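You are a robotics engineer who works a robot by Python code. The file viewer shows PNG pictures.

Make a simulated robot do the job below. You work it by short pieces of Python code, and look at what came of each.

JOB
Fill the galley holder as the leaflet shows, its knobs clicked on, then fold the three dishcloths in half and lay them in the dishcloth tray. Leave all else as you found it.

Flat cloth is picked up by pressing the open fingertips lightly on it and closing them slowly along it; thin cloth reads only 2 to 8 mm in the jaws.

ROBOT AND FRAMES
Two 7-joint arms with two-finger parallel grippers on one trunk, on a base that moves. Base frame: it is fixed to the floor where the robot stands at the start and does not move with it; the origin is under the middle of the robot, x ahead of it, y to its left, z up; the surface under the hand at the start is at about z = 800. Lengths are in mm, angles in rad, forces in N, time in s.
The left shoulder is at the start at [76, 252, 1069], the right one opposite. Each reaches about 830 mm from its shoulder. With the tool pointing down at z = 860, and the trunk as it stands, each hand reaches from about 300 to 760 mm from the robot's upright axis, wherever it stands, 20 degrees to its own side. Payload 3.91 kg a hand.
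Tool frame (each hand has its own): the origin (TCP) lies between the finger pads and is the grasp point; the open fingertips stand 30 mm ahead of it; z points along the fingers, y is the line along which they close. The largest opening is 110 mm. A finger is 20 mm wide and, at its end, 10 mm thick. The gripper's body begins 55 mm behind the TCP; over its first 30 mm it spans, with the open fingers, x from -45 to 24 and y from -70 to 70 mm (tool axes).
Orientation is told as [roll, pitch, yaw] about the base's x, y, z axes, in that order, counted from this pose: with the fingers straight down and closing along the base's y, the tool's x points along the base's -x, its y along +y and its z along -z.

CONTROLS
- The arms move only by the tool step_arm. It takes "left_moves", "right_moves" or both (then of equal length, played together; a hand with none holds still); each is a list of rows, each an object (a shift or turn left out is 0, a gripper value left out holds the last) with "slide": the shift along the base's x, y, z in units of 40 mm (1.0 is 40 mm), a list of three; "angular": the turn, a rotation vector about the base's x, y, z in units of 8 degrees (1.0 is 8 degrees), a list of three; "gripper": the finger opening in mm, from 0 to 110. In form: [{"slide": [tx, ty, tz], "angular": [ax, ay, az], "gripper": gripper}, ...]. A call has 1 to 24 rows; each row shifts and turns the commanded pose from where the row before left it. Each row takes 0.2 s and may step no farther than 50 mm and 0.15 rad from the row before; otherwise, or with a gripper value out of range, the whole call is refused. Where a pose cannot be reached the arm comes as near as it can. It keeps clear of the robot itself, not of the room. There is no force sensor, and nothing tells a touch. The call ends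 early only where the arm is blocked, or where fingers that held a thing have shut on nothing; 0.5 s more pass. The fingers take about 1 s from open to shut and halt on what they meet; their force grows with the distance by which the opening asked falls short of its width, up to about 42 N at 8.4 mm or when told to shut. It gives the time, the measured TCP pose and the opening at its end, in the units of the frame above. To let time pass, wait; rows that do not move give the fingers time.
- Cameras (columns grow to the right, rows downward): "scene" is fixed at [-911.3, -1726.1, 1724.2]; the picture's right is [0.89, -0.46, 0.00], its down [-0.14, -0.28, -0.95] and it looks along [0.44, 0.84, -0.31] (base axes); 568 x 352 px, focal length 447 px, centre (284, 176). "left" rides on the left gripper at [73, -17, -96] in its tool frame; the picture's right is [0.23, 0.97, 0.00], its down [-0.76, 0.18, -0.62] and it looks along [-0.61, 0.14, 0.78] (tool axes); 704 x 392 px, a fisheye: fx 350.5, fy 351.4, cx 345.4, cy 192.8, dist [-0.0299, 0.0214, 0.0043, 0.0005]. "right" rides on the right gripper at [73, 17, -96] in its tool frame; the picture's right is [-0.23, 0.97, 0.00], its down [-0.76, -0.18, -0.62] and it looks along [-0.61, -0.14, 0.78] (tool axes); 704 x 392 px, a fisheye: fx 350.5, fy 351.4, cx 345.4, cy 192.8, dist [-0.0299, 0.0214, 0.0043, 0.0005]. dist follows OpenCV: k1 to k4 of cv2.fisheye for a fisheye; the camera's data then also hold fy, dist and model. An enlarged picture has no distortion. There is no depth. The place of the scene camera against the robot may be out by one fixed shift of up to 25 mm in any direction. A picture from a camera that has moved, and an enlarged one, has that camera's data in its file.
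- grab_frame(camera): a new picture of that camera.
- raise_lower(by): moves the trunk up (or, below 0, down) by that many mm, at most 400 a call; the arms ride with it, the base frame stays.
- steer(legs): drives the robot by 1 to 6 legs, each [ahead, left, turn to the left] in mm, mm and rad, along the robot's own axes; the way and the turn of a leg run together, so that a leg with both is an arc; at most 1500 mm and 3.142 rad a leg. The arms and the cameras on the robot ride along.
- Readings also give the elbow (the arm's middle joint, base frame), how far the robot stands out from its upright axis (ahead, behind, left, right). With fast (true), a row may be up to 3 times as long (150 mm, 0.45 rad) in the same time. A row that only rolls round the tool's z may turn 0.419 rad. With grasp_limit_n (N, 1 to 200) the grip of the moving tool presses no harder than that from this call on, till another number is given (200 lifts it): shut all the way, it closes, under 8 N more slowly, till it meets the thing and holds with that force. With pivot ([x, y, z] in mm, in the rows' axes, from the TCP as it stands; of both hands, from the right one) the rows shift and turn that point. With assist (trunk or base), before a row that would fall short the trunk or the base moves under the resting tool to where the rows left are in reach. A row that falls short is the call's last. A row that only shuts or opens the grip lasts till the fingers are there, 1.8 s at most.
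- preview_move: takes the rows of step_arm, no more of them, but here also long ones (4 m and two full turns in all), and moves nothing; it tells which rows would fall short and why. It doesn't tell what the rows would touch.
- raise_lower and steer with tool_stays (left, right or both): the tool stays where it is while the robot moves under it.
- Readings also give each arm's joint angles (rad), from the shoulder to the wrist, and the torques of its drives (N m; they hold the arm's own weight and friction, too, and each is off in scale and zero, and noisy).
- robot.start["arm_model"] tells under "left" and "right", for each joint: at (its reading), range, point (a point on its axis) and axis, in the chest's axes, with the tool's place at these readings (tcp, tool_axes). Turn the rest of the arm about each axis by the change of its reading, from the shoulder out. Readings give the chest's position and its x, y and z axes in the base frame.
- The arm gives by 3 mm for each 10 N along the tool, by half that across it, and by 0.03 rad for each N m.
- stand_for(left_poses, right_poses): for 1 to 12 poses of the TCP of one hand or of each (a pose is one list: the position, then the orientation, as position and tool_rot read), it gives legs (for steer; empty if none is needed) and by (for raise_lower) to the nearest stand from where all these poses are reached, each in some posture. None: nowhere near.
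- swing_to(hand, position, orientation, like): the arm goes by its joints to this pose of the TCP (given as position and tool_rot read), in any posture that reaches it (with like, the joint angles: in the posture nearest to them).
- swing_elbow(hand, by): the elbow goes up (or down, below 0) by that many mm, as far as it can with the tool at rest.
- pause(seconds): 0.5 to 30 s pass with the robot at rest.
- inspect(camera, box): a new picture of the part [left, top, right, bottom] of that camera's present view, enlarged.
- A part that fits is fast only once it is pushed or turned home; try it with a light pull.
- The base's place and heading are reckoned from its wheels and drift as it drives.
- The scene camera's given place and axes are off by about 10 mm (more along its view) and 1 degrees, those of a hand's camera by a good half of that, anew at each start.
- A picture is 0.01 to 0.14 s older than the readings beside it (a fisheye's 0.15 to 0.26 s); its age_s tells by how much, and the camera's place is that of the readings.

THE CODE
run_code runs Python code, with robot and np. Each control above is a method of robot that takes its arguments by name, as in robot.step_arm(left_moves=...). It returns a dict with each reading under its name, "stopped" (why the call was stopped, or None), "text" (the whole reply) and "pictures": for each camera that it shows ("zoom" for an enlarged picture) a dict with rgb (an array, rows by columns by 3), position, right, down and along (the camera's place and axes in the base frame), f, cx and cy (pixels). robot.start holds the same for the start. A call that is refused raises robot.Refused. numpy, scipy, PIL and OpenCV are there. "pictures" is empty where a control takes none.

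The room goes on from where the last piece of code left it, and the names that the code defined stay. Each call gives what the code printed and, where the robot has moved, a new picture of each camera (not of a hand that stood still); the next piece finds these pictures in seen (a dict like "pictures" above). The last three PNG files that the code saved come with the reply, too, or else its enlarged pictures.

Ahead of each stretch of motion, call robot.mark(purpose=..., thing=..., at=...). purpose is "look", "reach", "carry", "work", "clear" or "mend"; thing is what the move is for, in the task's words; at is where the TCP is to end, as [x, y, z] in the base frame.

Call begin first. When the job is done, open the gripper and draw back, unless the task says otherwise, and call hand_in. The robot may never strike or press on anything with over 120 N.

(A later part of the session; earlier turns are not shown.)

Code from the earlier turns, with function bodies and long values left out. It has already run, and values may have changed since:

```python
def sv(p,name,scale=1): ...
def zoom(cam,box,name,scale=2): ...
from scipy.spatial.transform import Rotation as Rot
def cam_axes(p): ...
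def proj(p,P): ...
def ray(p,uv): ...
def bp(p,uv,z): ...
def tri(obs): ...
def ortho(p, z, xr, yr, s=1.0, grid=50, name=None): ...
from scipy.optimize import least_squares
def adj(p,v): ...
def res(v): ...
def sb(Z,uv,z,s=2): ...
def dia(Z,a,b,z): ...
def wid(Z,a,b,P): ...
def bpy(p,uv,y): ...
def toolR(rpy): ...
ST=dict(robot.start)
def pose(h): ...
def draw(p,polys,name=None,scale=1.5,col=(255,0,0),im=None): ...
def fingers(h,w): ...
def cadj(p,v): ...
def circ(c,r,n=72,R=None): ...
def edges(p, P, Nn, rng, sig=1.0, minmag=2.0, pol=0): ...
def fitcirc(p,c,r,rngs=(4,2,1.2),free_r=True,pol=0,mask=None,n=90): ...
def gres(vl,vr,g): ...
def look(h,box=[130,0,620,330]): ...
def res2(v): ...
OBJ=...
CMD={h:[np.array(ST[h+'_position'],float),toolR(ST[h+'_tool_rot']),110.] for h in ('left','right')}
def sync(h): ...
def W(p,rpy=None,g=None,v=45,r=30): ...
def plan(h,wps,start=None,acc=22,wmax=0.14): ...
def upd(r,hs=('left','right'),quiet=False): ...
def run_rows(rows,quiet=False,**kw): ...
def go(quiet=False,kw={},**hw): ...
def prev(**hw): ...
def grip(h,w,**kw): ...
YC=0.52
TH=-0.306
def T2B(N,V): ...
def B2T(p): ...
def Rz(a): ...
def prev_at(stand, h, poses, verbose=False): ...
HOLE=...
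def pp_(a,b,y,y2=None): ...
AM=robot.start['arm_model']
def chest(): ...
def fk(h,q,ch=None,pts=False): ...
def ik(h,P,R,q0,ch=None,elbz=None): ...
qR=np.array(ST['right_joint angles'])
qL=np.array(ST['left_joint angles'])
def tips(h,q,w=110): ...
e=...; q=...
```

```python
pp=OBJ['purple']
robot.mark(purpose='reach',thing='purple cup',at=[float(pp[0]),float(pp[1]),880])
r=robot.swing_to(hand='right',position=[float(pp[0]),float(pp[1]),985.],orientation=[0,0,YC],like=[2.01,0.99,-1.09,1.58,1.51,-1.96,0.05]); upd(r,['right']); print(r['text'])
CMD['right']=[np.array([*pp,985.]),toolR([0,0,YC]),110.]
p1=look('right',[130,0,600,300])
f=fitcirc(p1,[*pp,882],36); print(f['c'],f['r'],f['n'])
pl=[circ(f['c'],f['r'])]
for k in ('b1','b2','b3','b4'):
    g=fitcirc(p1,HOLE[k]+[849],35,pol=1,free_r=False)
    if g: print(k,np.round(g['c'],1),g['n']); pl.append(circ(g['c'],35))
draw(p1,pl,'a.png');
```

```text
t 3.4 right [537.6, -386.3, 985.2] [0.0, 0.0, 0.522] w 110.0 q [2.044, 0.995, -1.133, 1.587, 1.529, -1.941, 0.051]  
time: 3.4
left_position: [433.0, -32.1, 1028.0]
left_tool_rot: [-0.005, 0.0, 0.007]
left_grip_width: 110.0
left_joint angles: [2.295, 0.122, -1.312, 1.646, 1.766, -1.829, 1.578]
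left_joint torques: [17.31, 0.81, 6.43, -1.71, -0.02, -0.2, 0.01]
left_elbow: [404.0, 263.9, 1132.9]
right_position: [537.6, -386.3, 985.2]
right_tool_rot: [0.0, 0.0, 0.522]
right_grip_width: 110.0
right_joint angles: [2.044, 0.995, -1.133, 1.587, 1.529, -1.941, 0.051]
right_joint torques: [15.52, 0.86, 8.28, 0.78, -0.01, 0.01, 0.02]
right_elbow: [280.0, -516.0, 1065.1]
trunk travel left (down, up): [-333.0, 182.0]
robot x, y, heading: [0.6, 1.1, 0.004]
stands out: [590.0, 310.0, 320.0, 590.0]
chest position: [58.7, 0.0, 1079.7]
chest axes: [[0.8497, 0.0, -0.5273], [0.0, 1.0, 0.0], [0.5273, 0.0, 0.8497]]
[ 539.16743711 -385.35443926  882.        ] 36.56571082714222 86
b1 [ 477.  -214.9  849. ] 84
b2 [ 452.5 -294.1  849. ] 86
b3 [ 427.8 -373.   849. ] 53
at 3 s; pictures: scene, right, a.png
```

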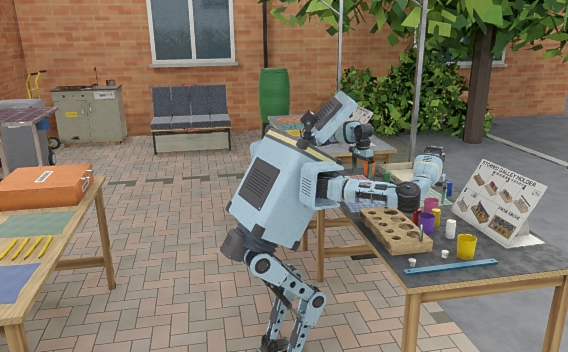

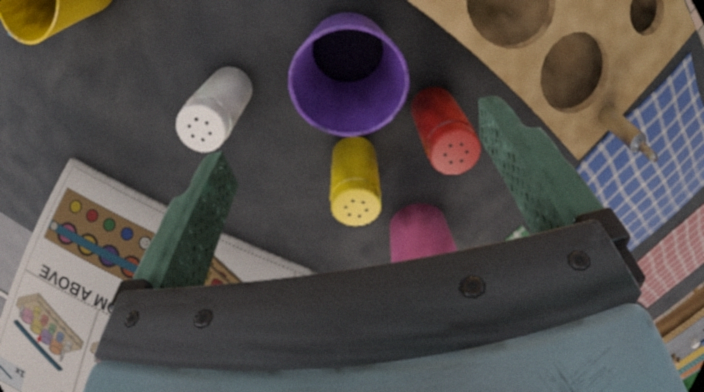

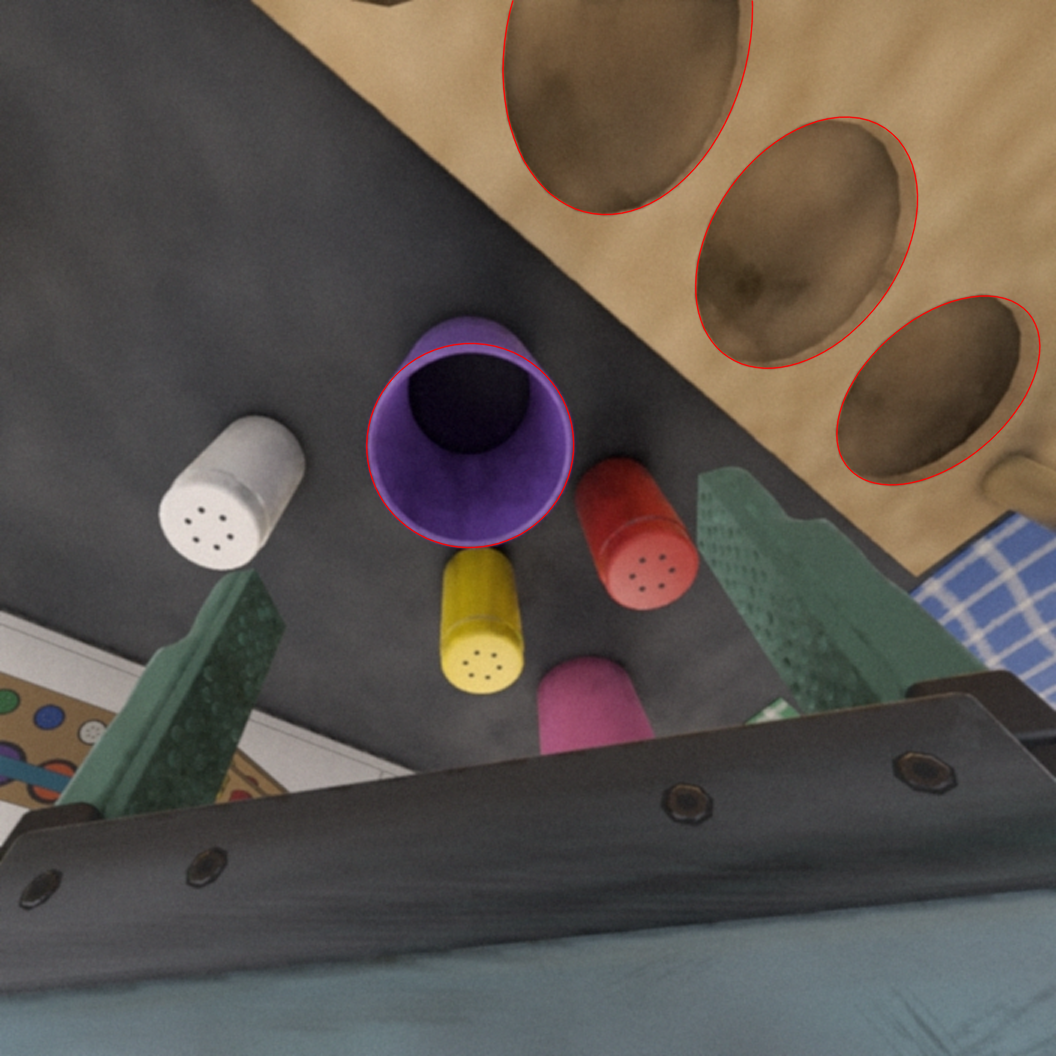

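```python
for k,uv in (('white',(209,528)),('red',(653,573)),('yshaker',(482,665))):
    X=bp(p1,np.array(uv)/1.5,878); print(k,np.round(X,1),OBJ[k]); OBJ[k]=X[:2]
pp=f['c'][:2].copy()
go(right=[W([*pp,925],YC,92,r=10),W([*pp,880],v=25)])
grip('right',0,grasp_limit_n=20)
HOLE['b2']=[452.7,-294.4]
robot.mark(purpose='carry',thing='purple cup',at=[*HOLE['b2'],891])
go(right=[W([*pp,958],r=25),W([*HOLE['b2'],950])])
p2=look('right',[170,0,540,300])
t,R=pose('right')
f=fitcirc(p2,[t[0],t[1],t[2]+2],36.5); print(f['c'],f['r'],f['n'],t)
pl=[circ(f['c'],f['r'])]
for k in ('b1','b2','b3','s1','s2','s3','s4'):
    g=fitcirc(p2,HOLE[k]+[849],35 if k[0]=='b' else 21.25,pol=1,free_r=False,rngs=(2.5,1.2))
    if g: print(k,np.round(g['c'],1),g['n']); pl.append(circ(g['c'],g['r']))
draw(p2,pl,'a.png');
```

```text
white [ 597.7 -474.9  878. ] [ 595.1 -475.1]
red [ 565.7 -297.1  878. ] [ 564.20636059 -296.88700295]
yshaker [ 635.  -349.7  878. ] [ 633.01315197 -348.80737673]
t 4.7 right [539.1, -385.5, 879.8] [-0.002, 0.0, 0.522] w 92.0 q [1.904, 1.042, -1.262, 1.635, 1.464, -1.693, 0.049]  
t 6.7 right [539.1, -385.6, 879.9] [-0.002, 0.0, 0.522] w 69.9 q [1.904, 1.042, -1.262, 1.635, 1.464, -1.693, 0.047]  
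t 8.4 right [452.7, -294.4, 950.3] [-0.002, -0.002, 0.522] w 69.9 q [2.009, 1.047, -1.197, 2.046, 1.641, -1.838, 0.473]  
[ 453.74918338 -294.5279592   952.3       ] 35.684272110109205 74 [ 452.7 -294.4  950.3]
b1 [ 478.1 -216.1  849. ] 24
b2 [ 453.3 -294.5  849. ] 45
b3 [ 428.7 -373.   849. ] 74
s1 [ 395.6 -176.1  849. ] 46
s2 [ 375.2 -241.6  849. ] 71
at 8 s; pictures: scene, right, a.png
```

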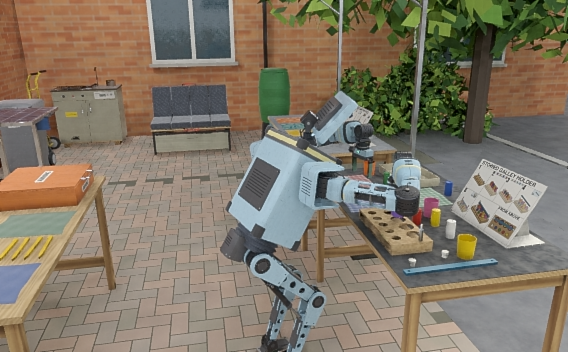

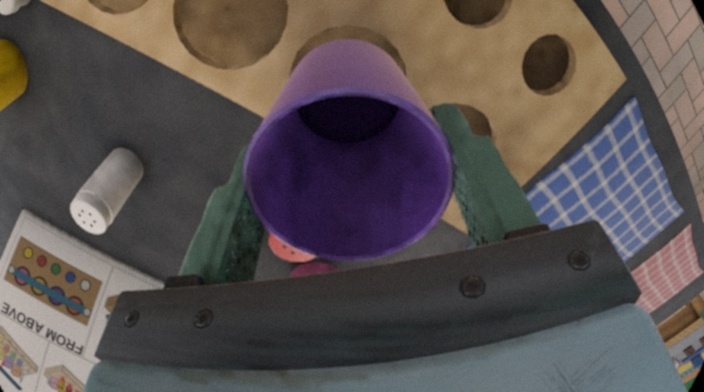

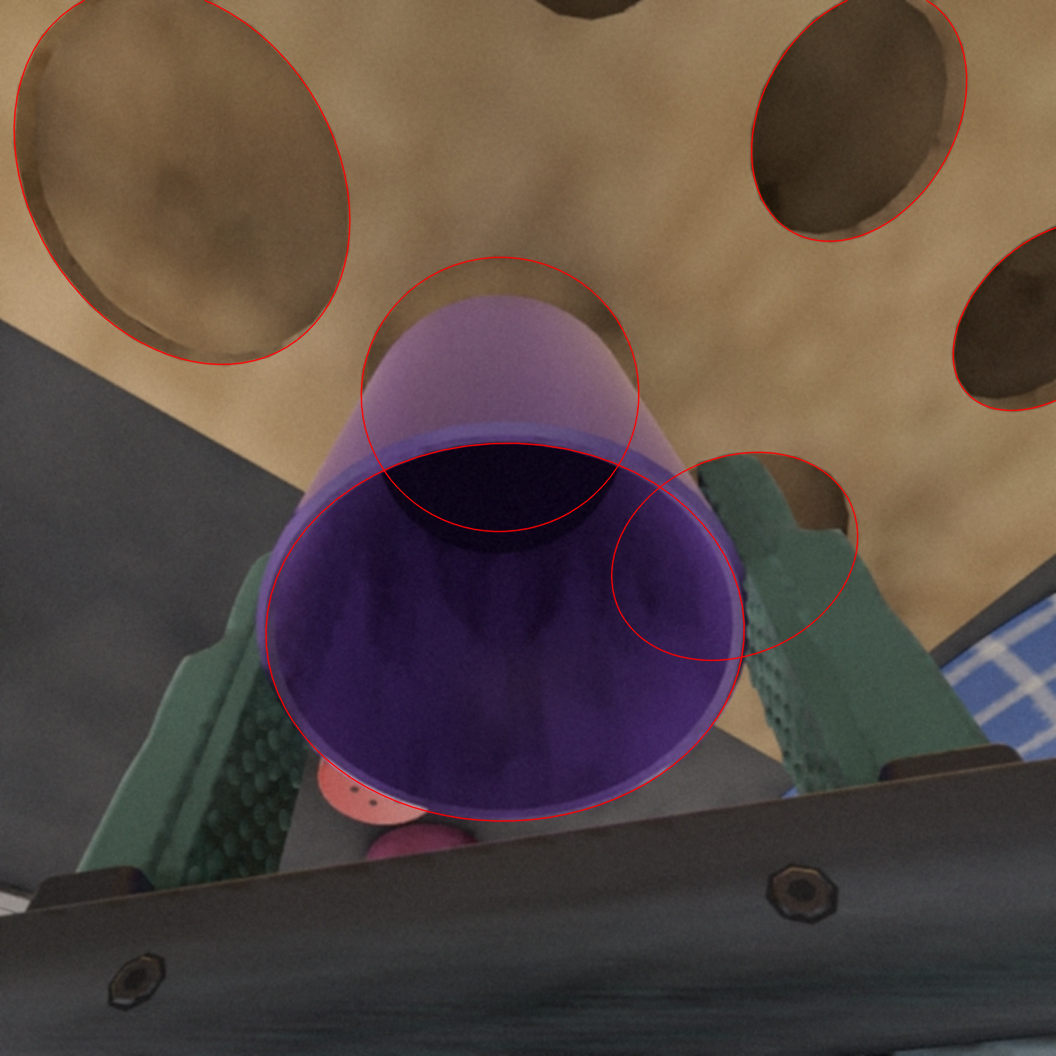

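```python
cam_dir=lambda p,c: (np.array(p['position'])[:2]-np.array(c)[:2])/np.linalg.norm(np.array(p['position'])[:2]-np.array(c)[:2])
def near_mask(p,c,cs=0.45):
    d=cam_dir(p,c); c=np.array(c)[:2]
    return lambda P: ((P[:,:2]-c)@d)/np.linalg.norm(P[:,:2]-c,axis=1)>cs
b=fitcirc(p2,[t[0],t[1],t[2]-80],31.3,mask=near_mask(p2,t),free_r=False); print('bottom',b['c'],b['n'])
assert np.linalg.norm(b['c'][:2]-[453.3,-294.5])<2.2
h2=np.array([453.3,-294.4])
go(right=[W([*h2,925],v=25,r=0),W([*h2,891.5],v=14)])
p3=look('right',[170,0,540,300]); sv(p3,'a.png')
robot.mark(purpose='clear',thing='purple cup',at=[*h2,950])
grip('right',90)
pp=OBJ['ycup']
robot.mark(purpose='reach',thing='yellow cup',at=[float(pp[0]),float(pp[1]),880])
go(right=[W([*h2,965],r=25),W([*pp,960],g=94)])
p1=look('right',[170,0,540,300])
f=fitcirc(p1,[*pp,882],36.6); print(f['c'],f['r'],f['n'])
draw(p1,[circ(f['c'],f['r'])],'b.png');
```

```text
bottom [ 452.57380325 -295.17313214  870.3       ] 32
t 9.6 right [453.0, -294.8, 891.4] [-0.002, -0.002, 0.522] w 69.9 q [1.888, 1.068, -1.241, 2.07, 1.524, -1.73, 0.457]  
t 10.2 right [453.0, -294.8, 891.4] [-0.002, -0.003, 0.522] w 89.7 q [1.888, 1.068, -1.241, 2.07, 1.524, -1.73, 0.457]  
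t 12.9 right [513.3, -631.7, 959.7] [0.004, 0.0, 0.524] w 93.8 q [2.049, 1.183, -1.155, 1.038, 1.368, -1.854, -0.703]  
[ 514.73383333 -628.91689681  882.        ] 36.36100585397597 87
at 13 s; pictures: scene, right, a.png, b.png
```

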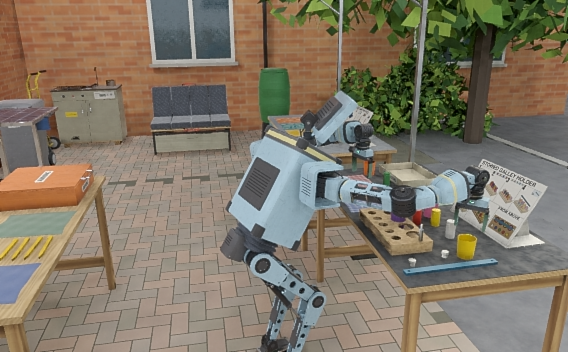

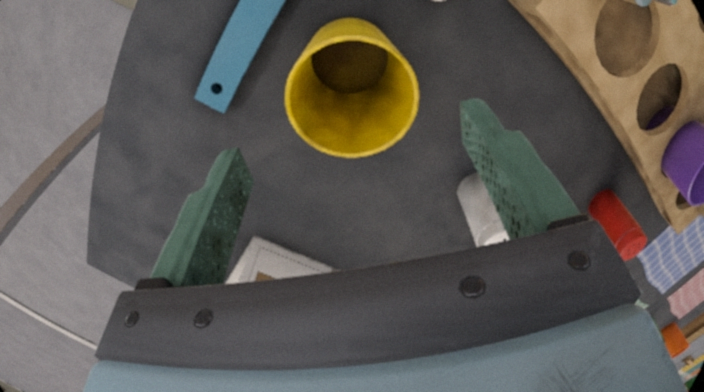

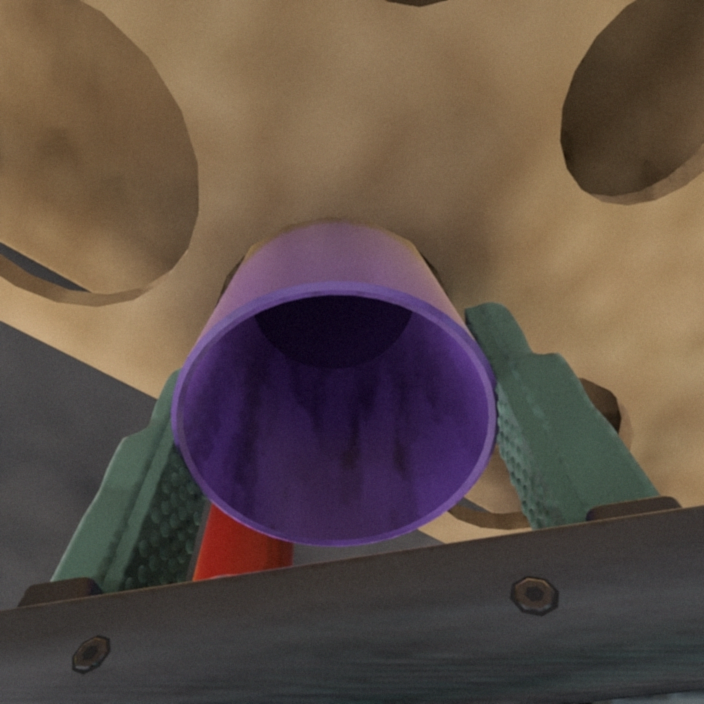

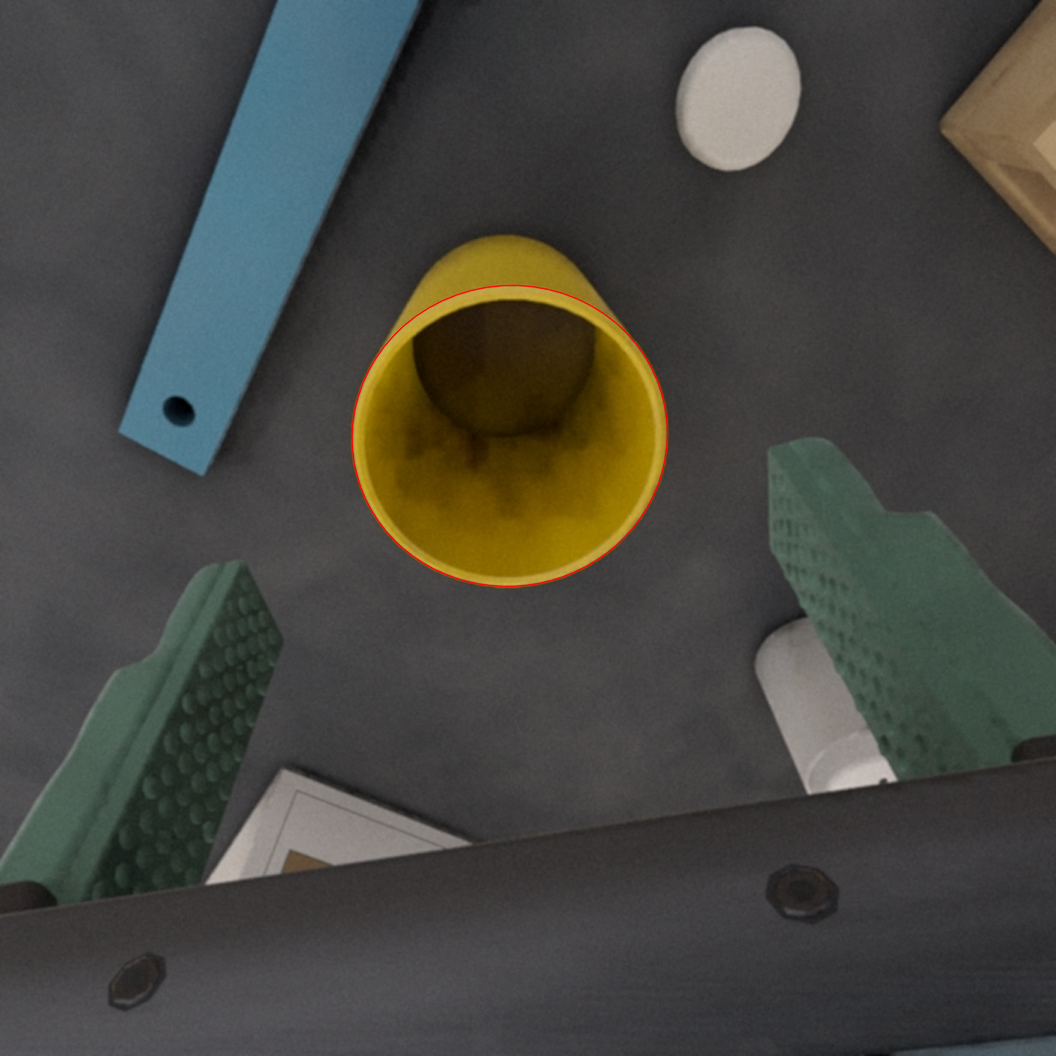

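```python
HM={'b1':(0,123.9),'b2':(0,41.3),'b3':(0,-41.3),'b4':(0,-123.9),'s1':(-90.5,137.2),'s2':(-90.5,68.6),'s3':(-90.5,0),'s4':(-90.5,-68.6),'s5':(-90.5,-137.2),'pL':(0,178),'pR':(0,-178)}
HP=np.array([441,-333.8,-0.3025])
def hole(k,hp=None):
    hp=HP if hp is None else hp
    return hp[:2]+Rz(hp[2])[:2,:2]@np.array(HM[k])
def fitholder(p,keys,hp=None,rngs=(3,1.5,1.0),z=849,show=True):
    hp=np.array(HP if hp is None else hp,float)
    for rng in rngs:
        Q=[];K=[]
        for k in keys:
            r=35 if k[0]=='b' else 21.25; c=np.r_[hole(k,hp),z]; P=circ(c,r,60)[:-1]
            for _,uv in edges(p,P,(P-c)/r,rng,pol=1): Q.append(bp(p,uv,z)[:2]); K.append(k)
        Q=np.array(Q); M=np.array([HM[k] for k in K]); rr=np.array([35 if k[0]=='b' else 21.25 for k in K]); h0=hp.copy()
        f=lambda v: np.linalg.norm(Q-(v[:2]+M@Rz(v[2])[:2,:2].T),axis=1)-rr-v[3]
        s=least_squares(lambda v:np.r_[f(v),(v[2]-h0[2])*20,v[3]*2],np.r_[hp,0],loss='cauchy',f_scale=0.3); hp=s.x[:3]
    ok=np.abs(f(s.x))<0.6
    if show: print('holder',np.round(s.x,4),{k:int(sum(o for o,kk in zip(ok,K) if kk==k)) for k in keys})
    return hp
def holes_poly(hp,keys,z=849): return [circ([*hole(k,hp),z],35 if k[0]=='b' else 21.25) for k in keys]
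print({k:np.round(hole(k),1) for k in HM})
pp=f['c'][:2].copy()
go(right=[W([*pp,925],r=10),W([*pp,880],v=25)],quiet=True)
grip('right',0,grasp_limit_n=20)
h3=hole('b3')
robot.mark(purpose='carry',thing='yellow cup',at=[*map(float,h3),891])
go(right=[W([*pp,962],r=25),W([*h3,952])])
p2=look('right',[150,0,560,300]); t,R=pose('right')
hp=fitholder(p2,['b3','b4','s2','s3','s4','s5'])
b=fitcirc(p2,[t[0],t[1],t[2]-80],31.3,mask=near_mask(p2,t),free_r=False); print('bottom',b['c'],b['n'],'hole',hole('b3',hp))
draw(p2,holes_poly(hp,['b3','b4','s2','s3','s4','s5'])+[circ(b['c'],31.3),circ(t+[0,0,2],36.6)],'a.png');
```

```text
{'b1': array([ 477.9, -215.5]), 'b2': array([ 453.3, -294.4]), 'b3': array([ 428.7, -373.2]), 'b4': array([ 404.1, -452.1]), 's1': array([ 395.5, -175.9]), 's2': array([ 375. , -241.4]), 's3': array([ 354.6, -306.8]), 's4': array([ 334.2, -372.3]), 's5': array([ 313.7, -437.8]), 'pL': array([ 494. , -163.9]), 'pR': array([ 388. , -503.7])}
t 15.9 right [514.5, -629.3, 879.9] [0.0, 0.0, 0.524] w 70.4 q [1.902, 1.218, -1.227, 1.089, 1.44, -1.655, -0.67]  
t 18.2 right [428.3, -372.8, 952.1] [0.0, 0.001, 0.522] w 70.4 q [1.958, 1.274, -1.141, 2.066, 1.656, -1.831, 0.271]  
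holder [ 4.397412e+02 -3.326595e+02 -3.040000e-01  7.630000e-02] {'b3': 26, 'b4': 58, 's2': 39, 's3': 59, 's4': 23, 's5': 0}
bottom [ 428.12062282 -372.79333322  872.1       ] 32 hole [ 427.37962149 -372.06615429]
at 18 s; pictures: scene, right, a.png
```

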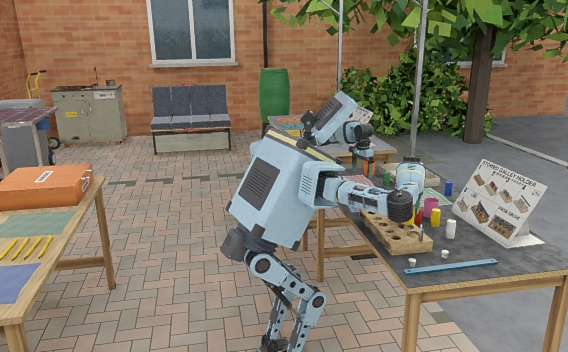

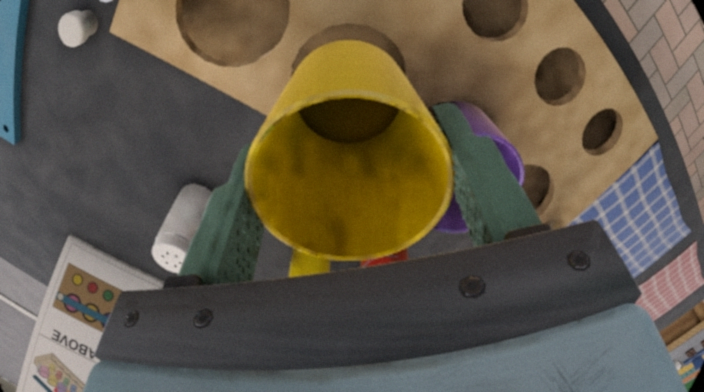

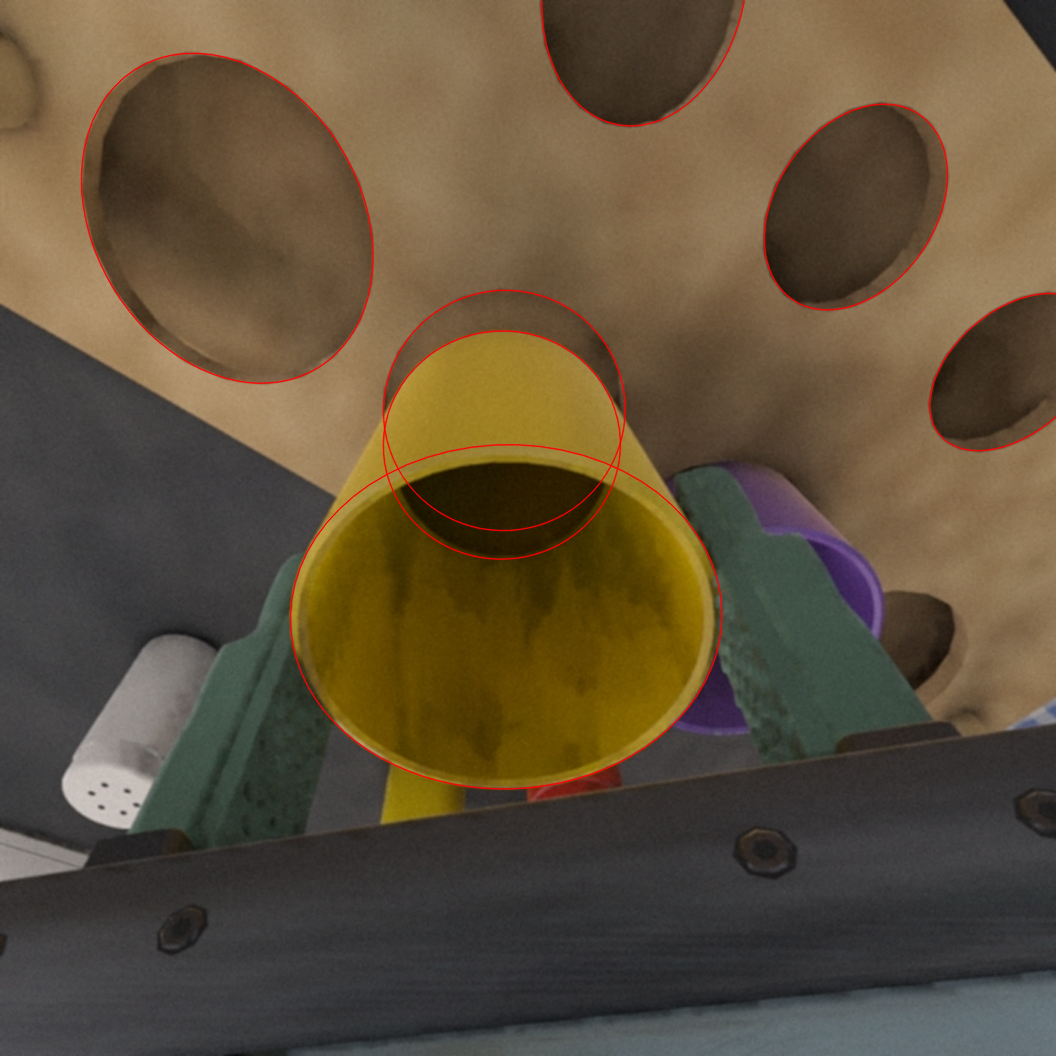

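```python
tg=CMD['right'][0][:2]+hole('b3',hp)-b['c'][:2]
go(right=[W([*tg,925],v=25,r=0),W([*tg,891.5],v=14)],quiet=True)
robot.mark(purpose='clear',thing='yellow cup',at=[*map(float,tg),950])
grip('right',86)
pp=OBJ['pink']
wp=[W([*tg,960],r=20),W([*pp,950],g=94)]
prev(right=wp+[W([*pp,880]),W([*pp,985])])
robot.mark(purpose='reach',thing='pink cup',at=[float(pp[0]),float(pp[1]),880])
go(right=wp)
p1=look('right',[170,0,540,300])
f=fitcirc(p1,[*pp,882],36.6); print(f['c'],f['r'],f['n'])
draw(p1,[circ(f['c'],f['r'])],'b.png');
```

```text
t 19.8 right [427.9, -372.7, 891.2] [-0.002, 0.001, 0.522] w 86.4 q [1.892, 1.306, -1.26, 2.096, 1.559, -1.674, 0.258]  
{'right': 13} every row is in reach
t 22.3 right [691.5, -260.7, 950.3] [0.0, 0.003, 0.522] w 94.4 q [2.147, 0.344, -1.285, 0.716, 1.36, -1.778, -0.169]  
[ 696.43099181 -257.56395891  882.        ] 35.55923066037013 47
at 22 s; pictures: scene, right, b.png
```

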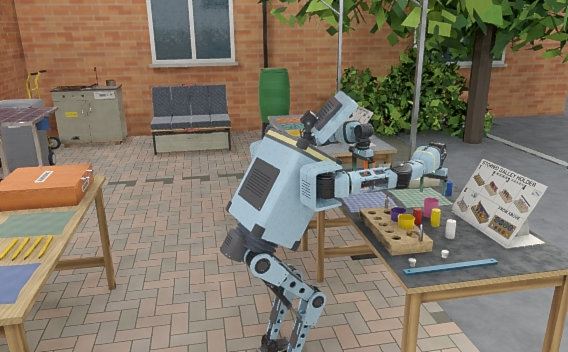

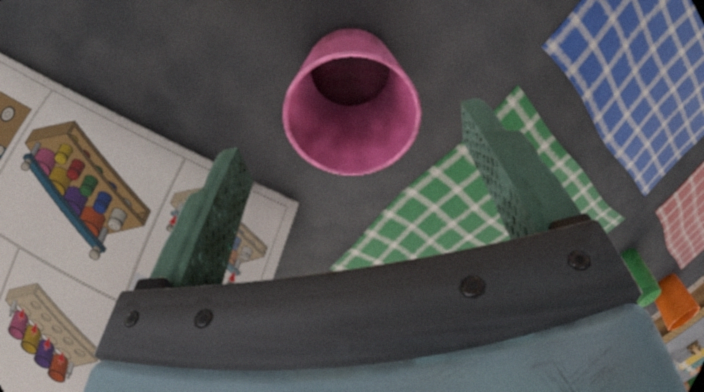

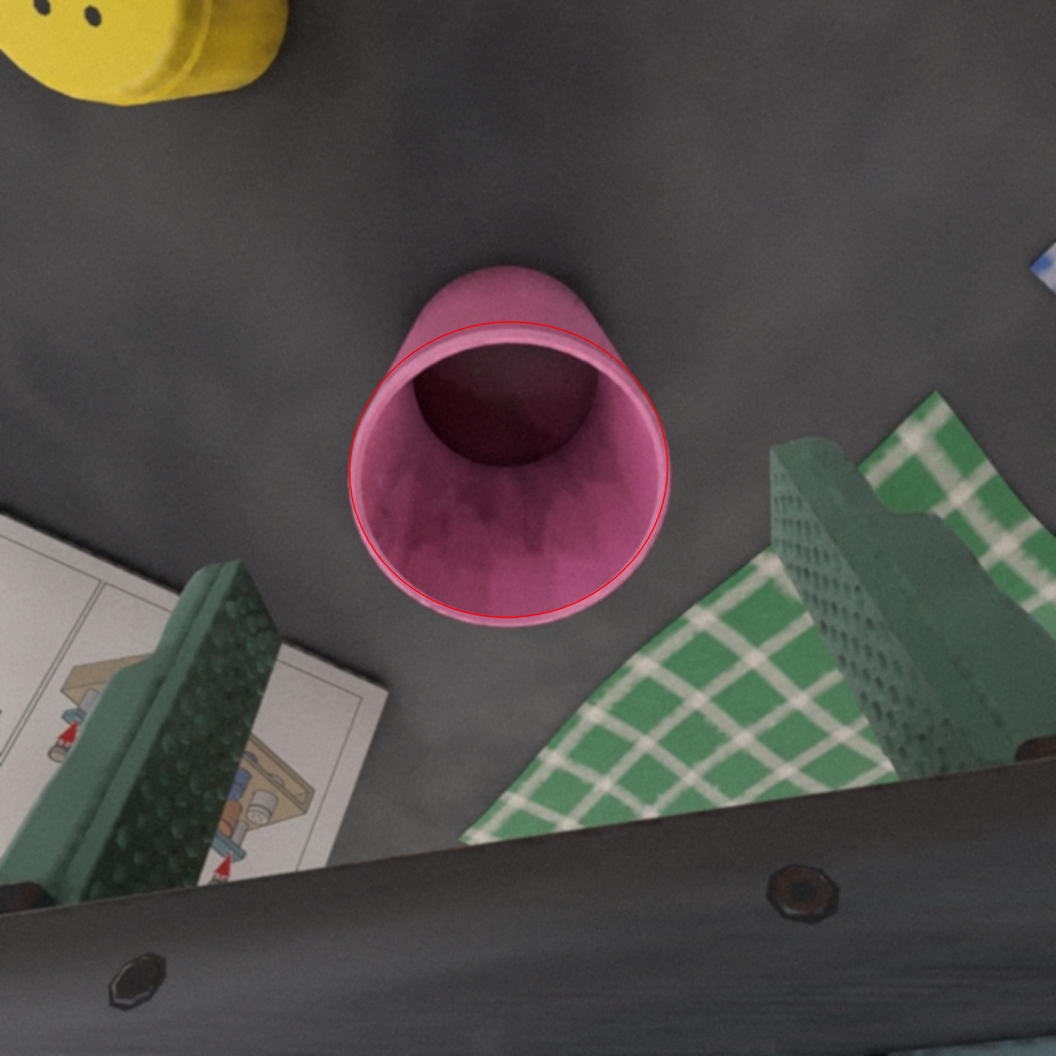

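```python
f=fitcirc(p1,[698.3,-256.6,882],36.5,rngs=(1.5,1.0),free_r=False); print(f['c'],f['r'],f['n'])
assert f['n']>65
def lag(h): return CMD[h][0]-pose(h)[0]
pp=f['c'][:2]+lag('right')[:2]*0.7
go(right=[W([*pp,920],r=10),W([*pp,880],v=25)])
grip('right',0,grasp_limit_n=20)
HP=(HP+hp)/2
h4=hole('b4'); nv=np.array([np.cos(HP[2]),np.sin(HP[2])])
robot.mark(purpose='carry',thing='pink cup',at=[*map(float,h4),891])
go(right=[W([*(pp-[6,0]),978],r=20),W([*(h4+nv*85),972],r=50),W([*h4,952])])
p2=look('right',[150,0,560,300]); t,R=pose('right')
hp=fitholder(p2,['b4','s3','s4','s5'])
b=fitcirc(p2,[t[0],t[1],t[2]-80],31.3,mask=near_mask(p2,t),free_r=False); print('bottom',b['c'],b['n'],'hole',hole('b4',hp))
draw(p2,holes_poly(hp,['b4','s3','s4','s5'])+[circ(b['c'],31.3),circ(t+[0,0,2],36.6)],'a.png');
```

```text
[ 698.40998639 -256.69532208  882.        ] 36.5 89
t 23.5 right [699.8, -256.5, 879.9] [-0.002, 0.001, 0.52] w 94.4 q [2.056, 0.321, -1.339, 0.672, 1.363, -1.649, -0.185]  
t 25.4 right [699.4, -257.0, 880.2] [-0.002, 0.001, 0.52] w 70.8 q [2.056, 0.325, -1.339, 0.679, 1.361, -1.649, -0.183]  
t 28.2 right [403.2, -451.3, 952.0] [-0.003, 0.0, 0.52] w 70.8 q [1.925, 1.487, -1.131, 2.03, 1.66, -1.792, 0.028]  
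holder [ 4.388859e+02 -3.333822e+02 -3.023000e-01 -1.400000e-03] {'b4': 27, 's3': 32, 's4': 58, 's5': 29}
bottom [ 401.90336852 -451.28037407  872.        ] 32 hole [ 402.00097675 -451.66449229]
at 28 s; pictures: scene, right, a.png
```

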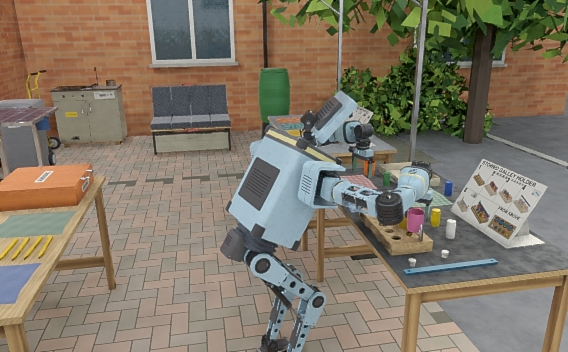

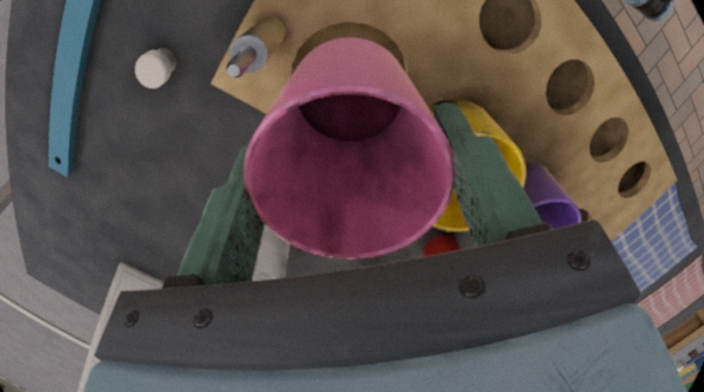

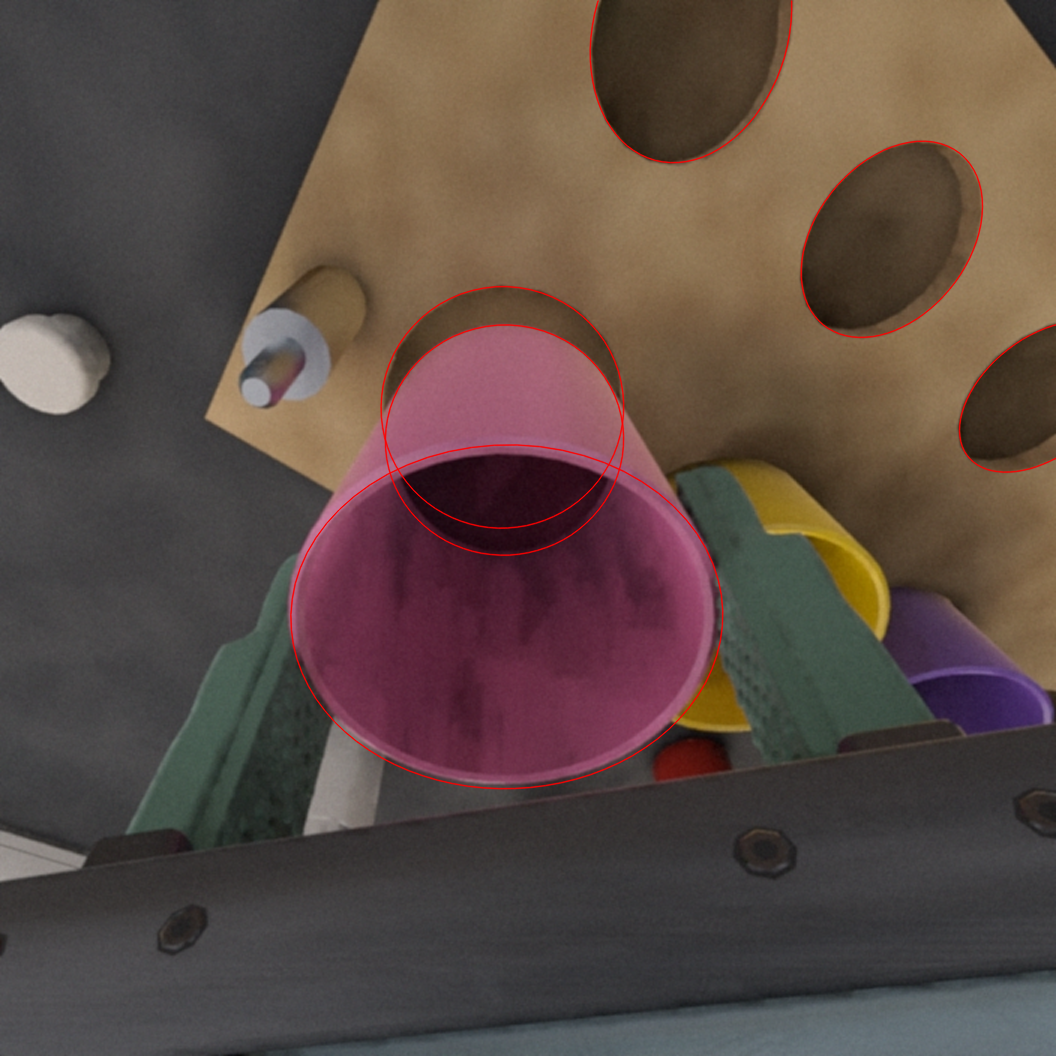

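```python
tg=CMD['right'][0][:2]+hole('b4',hp)-b['c'][:2]
go(right=[W([*tg,925],v=25,r=0),W([*tg,891.5],v=14)],quiet=True)
robot.mark(purpose='clear',thing='pink cup',at=[*map(float,tg),985])
grip('right',86)
go(right=[W([*tg,985])])
HOLE={k:hole(k) for k in HM}
barC=(OBJ['barA']+OBJ['barB'])/2; holC=HP[:2]
def pp2(a,via,b,y,y2,za=880,zb=890):
    return [([*a,960],y),([*a,za],y),([*a,985],y)]+([([*via,985],(y+y2)/2)] if via is not None else [])+[([*b,985],y2),([*b,zb],y2),([*b,985],y2)]
for stand in [(170,90,-0.55),(160,60,-0.5),(165,50,-0.45)]:
    print(stand)
    print('  orange',prev_at(stand,'left',[([*T2B(760,300),1000],-0.3)]+pp2(OBJ['orange'],T2B(760,300),HOLE['b1'],0,-.85))[:150])
    print('  green',prev_at(stand,'left',pp2(OBJ['green'],T2B(700,200),HOLE['s3'],-.3,-.85))[:150])
    print('  blue',prev_at(stand,'left',pp2(OBJ['blue'],None,HOLE['s2'],-.3,-.85))[:150])
    print('  white L',prev_at(stand,'left',pp2(OBJ['white'],None,HOLE['s1'],-.85,-.85))[:150])
    for o,hh in (('white','s1'),('red','s4'),('yshaker','s5')):
        print('  ',o,prev_at(stand,'right',pp2(OBJ[o],None,HOLE[hh],0,0))[:150])
    print('  bar',prev_at(stand,'right',pp2(barC,None,holC,0,1.571,834,932))[:150],'|',prev_at(stand,'right',pp2(barC,None,holC,0,-1.571,834,932))[:150])
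    print('  k1',prev_at(stand,'right',pp2(OBJ['k1'],None,HOLE['pL'],0,0,840,950))[:150])
    print('  k2',prev_at(stand,'right',pp2(OBJ['k2'],None,HOLE['pR'],0,0,840,950))[:150])
```

```text
t 30.0 right [403.7, -451.9, 891.3] [0.0, 0.004, 0.52] w 85.8 q [1.803, 1.508, -1.199, 2.047, 1.576, -1.628, 0.016]  
t 31.2 right [403.2, -452.0, 985.3] [0.002, 0.0, 0.52] w 85.8 q [1.936, 1.456, -1.031, 1.995, 1.702, -1.899, 0.035]  
(170, 90, -0.55)
  orange every row is in reach
  green every row is in reach
  blue every row is in reach
  white L left hand would fall short: row 1, 2, 3, 4, 6 (row 1: the arm would meet the robot's body; short by 12.0 mm and 0.017 rad; the last pose is in reach w
   white right hand would fall short: row 4, 5, 6 (row 4: the arm would meet the other arm; short by 257.0 mm and 0.0 rad; the last pose is in reach with the t
   red right hand would fall short: row 1, 2, 3, 4 (row 1: the arm would meet the other arm; short by 207.0 mm and 0.017 rad; another posture of the arm reac
   yshaker right hand would fall short: row 1, 2, 3, 4, 5, 6 (row 1: the arm would meet the other arm; short by 83.0 mm and 0.0 rad; another posture of the arm r
  bar right hand would fall short: row 4, 5, 6 (row 4: the arm would meet the other arm; short by 76.0 mm and 0.332 rad; the last pose is in reach with the  | right hand would fall short: row 4, 5, 6 (row 4: the arm would meet the other arm; short by 75.0 mm and 0.332 rad; the last pose is in reach with the 
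  k1 right hand would fall short: row 4, 5, 6 (row 4: the arm would meet the other arm; short by 234.0 mm and 0.0 rad; the last pose is in reach with the t
  k2 every row is in reach
(160, 60, -0.5)
  orange every row is in reach
  green every row is in reach
  blue every row is in reach
  white L left hand would fall short: row 1, 3, 4, 6 (row 1: the arm would meet the robot's body; short by 4.0 mm and 0.0 rad; the last pose is in reach with th
   white right hand would fall short: row 4, 5, 6 (row 4: the arm would meet the other arm; short by 266.0 mm and 0.0 rad; the last pose is in reach with the t
   red right hand would fall short: row 1, 2, 3, 4 (row 1: the arm would meet the other arm; short by 212.0 mm and 0.0 rad; another posture of the arm reache
   yshaker right hand would fall short: row 1, 2, 3, 4, 5, 6 (row 1: the arm would meet the other arm; short by 95.0 mm and 0.0 rad; another posture of the arm r
  bar right hand would fall short: row 4, 5, 6 (row 4: the arm would meet the other arm; short by 90.0 mm and 0.401 rad; the last pose is in reach with the  | right hand would fall short: row 4, 5, 6 (row 4: the arm would meet the other arm; short by 90.0 mm and 0.401 rad; the last pose is in reach with the 
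  k1 right hand would fall short: row 4, 5, 6 (row 4: the arm would meet the other arm; short by 246.0 mm and 0.0 rad; the last pose is in reach with the t
  k2 every row is in reach
(165, 50, -0.45)
  orange every row is in reach
  green every row is in reach
  blue every row is in reach
  white L left hand would fall short: row 1, 2, 3, 4, 6 (row 1: the arm would meet the robot's body; short by 13.0 mm and 0.017 rad; the last pose is in reach w
   white right hand would fall short: row 4, 5, 6 (row 4: the arm would meet the other arm; short by 259.0 mm and 0.0 rad; the last pose is in reach with the t
   red right hand would fall short: row 1, 2, 3, 4 (row 1: the arm would meet the other arm; short by 194.0 mm and 0.017 rad; another posture of the arm reac
   yshaker right hand would fall short: row 1, 2, 3, 4, 5, 6 (row 1: the arm would meet the other arm; short by 62.0 mm and 0.0 rad; another posture of the arm r
  bar right hand would fall short: row 4, 5, 6 (row 4: the arm would meet the other arm; short by 88.0 mm and 0.384 rad; the last pose is in reach with the  | right hand would fall short: row 4, 5, 6 (row 4: the arm would meet the other arm; short by 88.0 mm and 0.384 rad; the last pose is in reach with the 
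  k1 right hand would fall short: row 4, 5, 6 (row 4: the arm would meet the other arm; short by 254.0 mm and 0.0 rad; the last pose is in reach with the t
  k2 every row is in reach
at 31 s; pictures: scene, right
```

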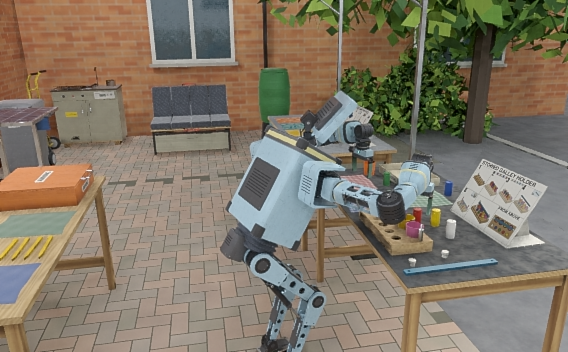

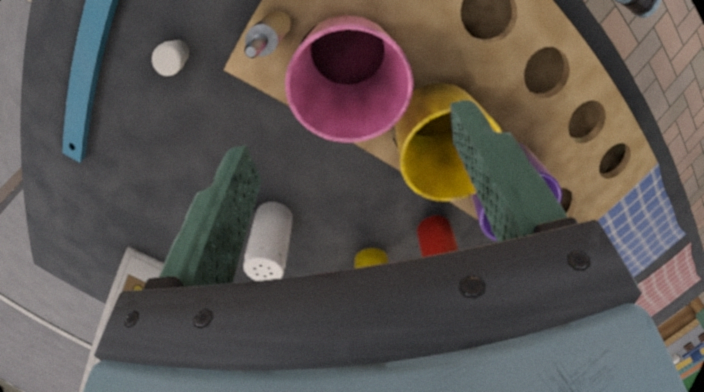

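```python
def prev_at2(stand,h,poses,park):
    b=np.r_[T2B(stand[0],stand[1]),0]; a=TH+stand[2]
    cur=ST['robot x, y, heading']; M=Rz(cur[2]-a); o='left' if h=='right' else 'right'
    p,R=pose(h); rows=[{'slide':[0,0,0]}]
    for P,y in poses:
        P2=M@(np.array(P,float)-b)+np.array([cur[0],cur[1],0]); R2=M@(toolR([0,0,TH+y]) if np.isscalar(y) else Rz(TH)@toolR(y))
        rows.append({'slide':list((P2-p)/40),'angular':list(Rot.from_matrix(R2@R.T).as_rotvec()/np.radians(8))}); p,R=P2,R2
    orow=[{'slide':list((Rz(cur[2])@np.array(park)+[cur[0],cur[1],0]-pose(o)[0])/40)}]+[{'slide':[0,0,0]}]*(len(rows)-1)
    try: return robot.preview_move(**{h+'_moves':rows,o+'_moves':orow})['text']
    except robot.Refused as e: return 'REF '+str(e)
pk=[420,420,1000]
for stand in [(160,60,-0.5),(150,90,-0.6),(140,70,-0.6)]:
    print(stand)
    print('  orange',prev_at(stand,'left',[([*T2B(700,300),1000],-0.3)]+pp2(OBJ['orange'],T2B(700,300),HOLE['b1'],0,-.85))[:150])
    print('  blue',prev_at(stand,'left',pp2(OBJ['blue'],None,HOLE['s2'],-.3,-.85))[:150])
    for o,hh in (('white','s1'),('red','s4'),('yshaker','s5')):
        print('  ',o,prev_at2(stand,'right',pp2(OBJ[o],None,HOLE[hh],0,0),pk)[:150])
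    print('  bar',prev_at2(stand,'right',pp2(barC,None,holC,0,1.571,834,932),pk)[:150],'|',prev_at2(stand,'right',pp2(barC,None,holC,0,-1.571,834,932),pk)[:150])
    print('  k1',prev_at2(stand,'right',pp2(OBJ['k1'],None,HOLE['pL'],0,0,840,950),pk)[:150])
```

```text
(160, 60, -0.5)
  orange every row is in reach
  blue every row is in reach
   white right hand would fall short: row 5, 7 (row 5: the arm would meet the robot's body; short by 16.0 mm and 0.0 rad; the last pose is in reach with the tr
   red every row is in reach
   yshaker right hand would fall short: row 4 (row 4: the arm would meet the robot's body; short by 12.0 mm and 0.0 rad; another posture of the arm reaches the l
  bar every row is in reach | every row is in reach
  k1 every row is in reach
(150, 90, -0.6)
  orange every row is in reach
  blue every row is in reach
   white right hand would fall short: row 2, 3, 4 (row 2: the arm is stretched; short by 25.0 mm and 0.0 rad; the last pose is in reach with the trunk moved by
   red every row is in reach
   yshaker right hand would fall short: row 2, 3, 4 (row 2: the arm would meet the robot's body; short by 40.0 mm and 0.0 rad; another posture of the arm reaches
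  bar every row is in reach | every row is in reach
  k1 every row is in reach
(140, 70, -0.6)
  orange every row is in reach
  blue every row is in reach
   white right hand would fall short: row 2, 3, 4, 5 (row 2: the arm is stretched; short by 35.0 mm and 0.0 rad; the last pose is in reach with the trunk moved
   red every row is in reach
   yshaker right hand would fall short: row 2, 3, 4, 5 (row 2: the arm would meet the robot's body; short by 56.0 mm and 0.0 rad; another posture of the arm reac
  bar every row is in reach | every row is in reach
  k1 right hand would fall short: row 5, 7 (row 5: the arm would meet the robot's body; short by 3.0 mm and 0.0 rad; the last pose is in reach with the tru
at 31 s; pictures: scene
```

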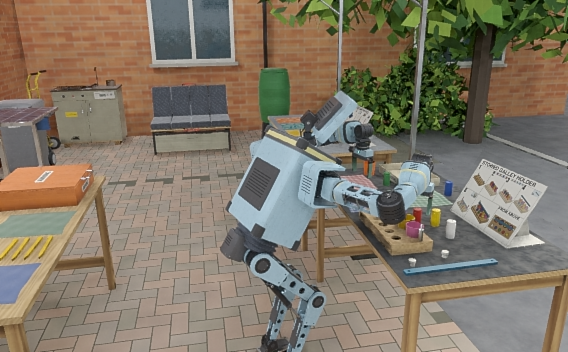

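```python
nv=np.array([np.cos(HP[2]),np.sin(HP[2])]); vv=np.array([-nv[1],nv[0]])
def pp3(a,b,y,y2):
    return [([*(b+nv*130),985],y2),([*a,940],y),([*a,882],y),([*(a-nv*10),980],y),([*(b+nv*40),985],y2),([*b,945],y2),([*b,890],y2),([*b,940],y2),([*(b+nv*130),985],y2)]
for stand in [(155,65,-0.47),(160,80,-0.47),(165,70,-0.42),(150,70,-0.5),(170,90,-0.45)]:
    print(stand)
    print('  blue',prev_at(stand,'left',pp3(OBJ['blue'],HOLE['s2'],-.3,-.85))[:150])
    print('  green',prev_at(stand,'left',pp3(OBJ['green'],HOLE['s3'],-.3,-.85))[:150])
    for o,hh in (('white','s1'),('yshaker','s5')):
        print('  ',o,prev_at2(stand,'right',pp3(OBJ[o],HOLE[hh],0,0),pk)[:150])
```

```text
(155, 65, -0.47)
  blue every row is in reach
  green every row is in reach
   white every row is in reach
   yshaker every row is in reach
(160, 80, -0.47)
  blue every row is in reach
  green every row is in reach
   white every row is in reach
   yshaker every row is in reach
(165, 70, -0.42)
  blue every row is in reach
  green every row is in reach
   white every row is in reach
   yshaker every row is in reach
(150, 70, -0.5)
  blue every row is in reach
  green every row is in reach
   white every row is in reach
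   yshaker every row is in reach
(170, 90, -0.45)
  blue every row is in reach
  green every row is in reach
   white every row is in reach
   yshaker every row is in reach
at 31 s; pictures: scene
```

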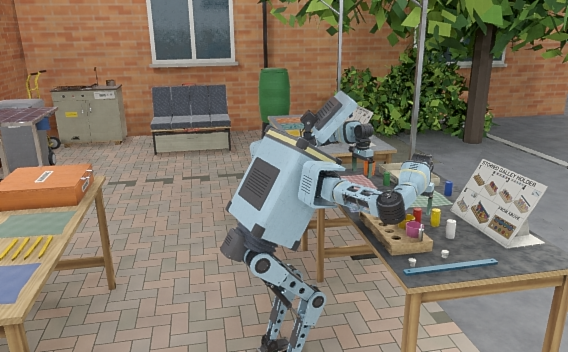

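```python
def leg_to(xy,head):
    x,y,a=ST['robot x, y, heading']; d=Rz(-a)[:2,:2]@(np.array(xy)-[x,y]); th=head-a
    k=1 if abs(th)<1e-4 else (th/2)/np.sin(th/2)
    v=k*Rz(-th/2)[:2,:2]@d
    return [float(v[0]),float(v[1]),float(th)]
leg=leg_to(T2B(162,72),TH-0.46); print(leg)
robot.mark(purpose='reach',thing='orange cup',at=[841,416,880])
r=robot.steer(legs=[leg]); upd(r); print(r['text'])
sync('left'); sync('right')
pL=look('left',[100,0,600,300])
hp=fitholder(pL,['b1','s1','s2','s3','s4','s5'],rngs=(8,4,2,1.2))
draw(pL,holes_poly(hp,['b1','s1','s2','s3','s4','s5']),'a.png');
```

```text
[159.92330238301923, 84.77069911697653, -0.77]
t 33.8 left [457.6, -308.8, 1028.3] [-0.005, 0.0, -0.779] w 110.0 q [2.293, 0.124, -1.312, 1.646, 1.765, -1.827, 1.576]  
t 33.8 right [139.4, -584.9, 985.1] [0.002, 0.0, -0.265] w 85.8 q [1.936, 1.456, -1.033, 1.995, 1.7, -1.897, 0.035]  
time: 33.8
left_position: [457.6, -308.8, 1028.3]
left_tool_rot: [-0.005, 0.0, -0.779]
left_grip_width: 110.0
left_joint angles: [2.293, 0.124, -1.312, 1.646, 1.765, -1.827, 1.576]
left_joint torques: [16.7, 1.15, 6.93, -1.22, -0.1, -0.19, 0.03]
left_elbow: [646.0, -79.0, 1132.9]
right_position: [139.4, -584.9, 985.1]
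right_tool_rot: [0.002, 0.0, -0.265]
right_grip_width: 85.8
right_joint angles: [1.936, 1.456, -1.033, 1.995, 1.7, -1.897, 0.035]
right_joint torques: [9.46, 1.24, 7.53, -0.93, -0.01, -0.1, -0.03]
right_elbow: [-135.1, -490.0, 1073.2]
trunk travel left (down, up): [-333.0, 181.0]
robot x, y, heading: [175.1, 21.5, -0.785]
stands out: [490.0, 310.0, 320.0, 650.0]
chest position: [215.7, -21.4, 1080.4]
chest axes: [[0.6014, -0.601, -0.5264], [0.7069, 0.7074, 0.0001], [0.3723, -0.3722, 0.8502]]
holder [ 4.408468e+02 -3.348673e+02 -2.997000e-01  0.000000e+00] {'b1': 17, 's1': 9, 's2': 41, 's3': 56, 's4': 58, 's5': 59}
at 34 s; pictures: scene, right, left, a.png
```

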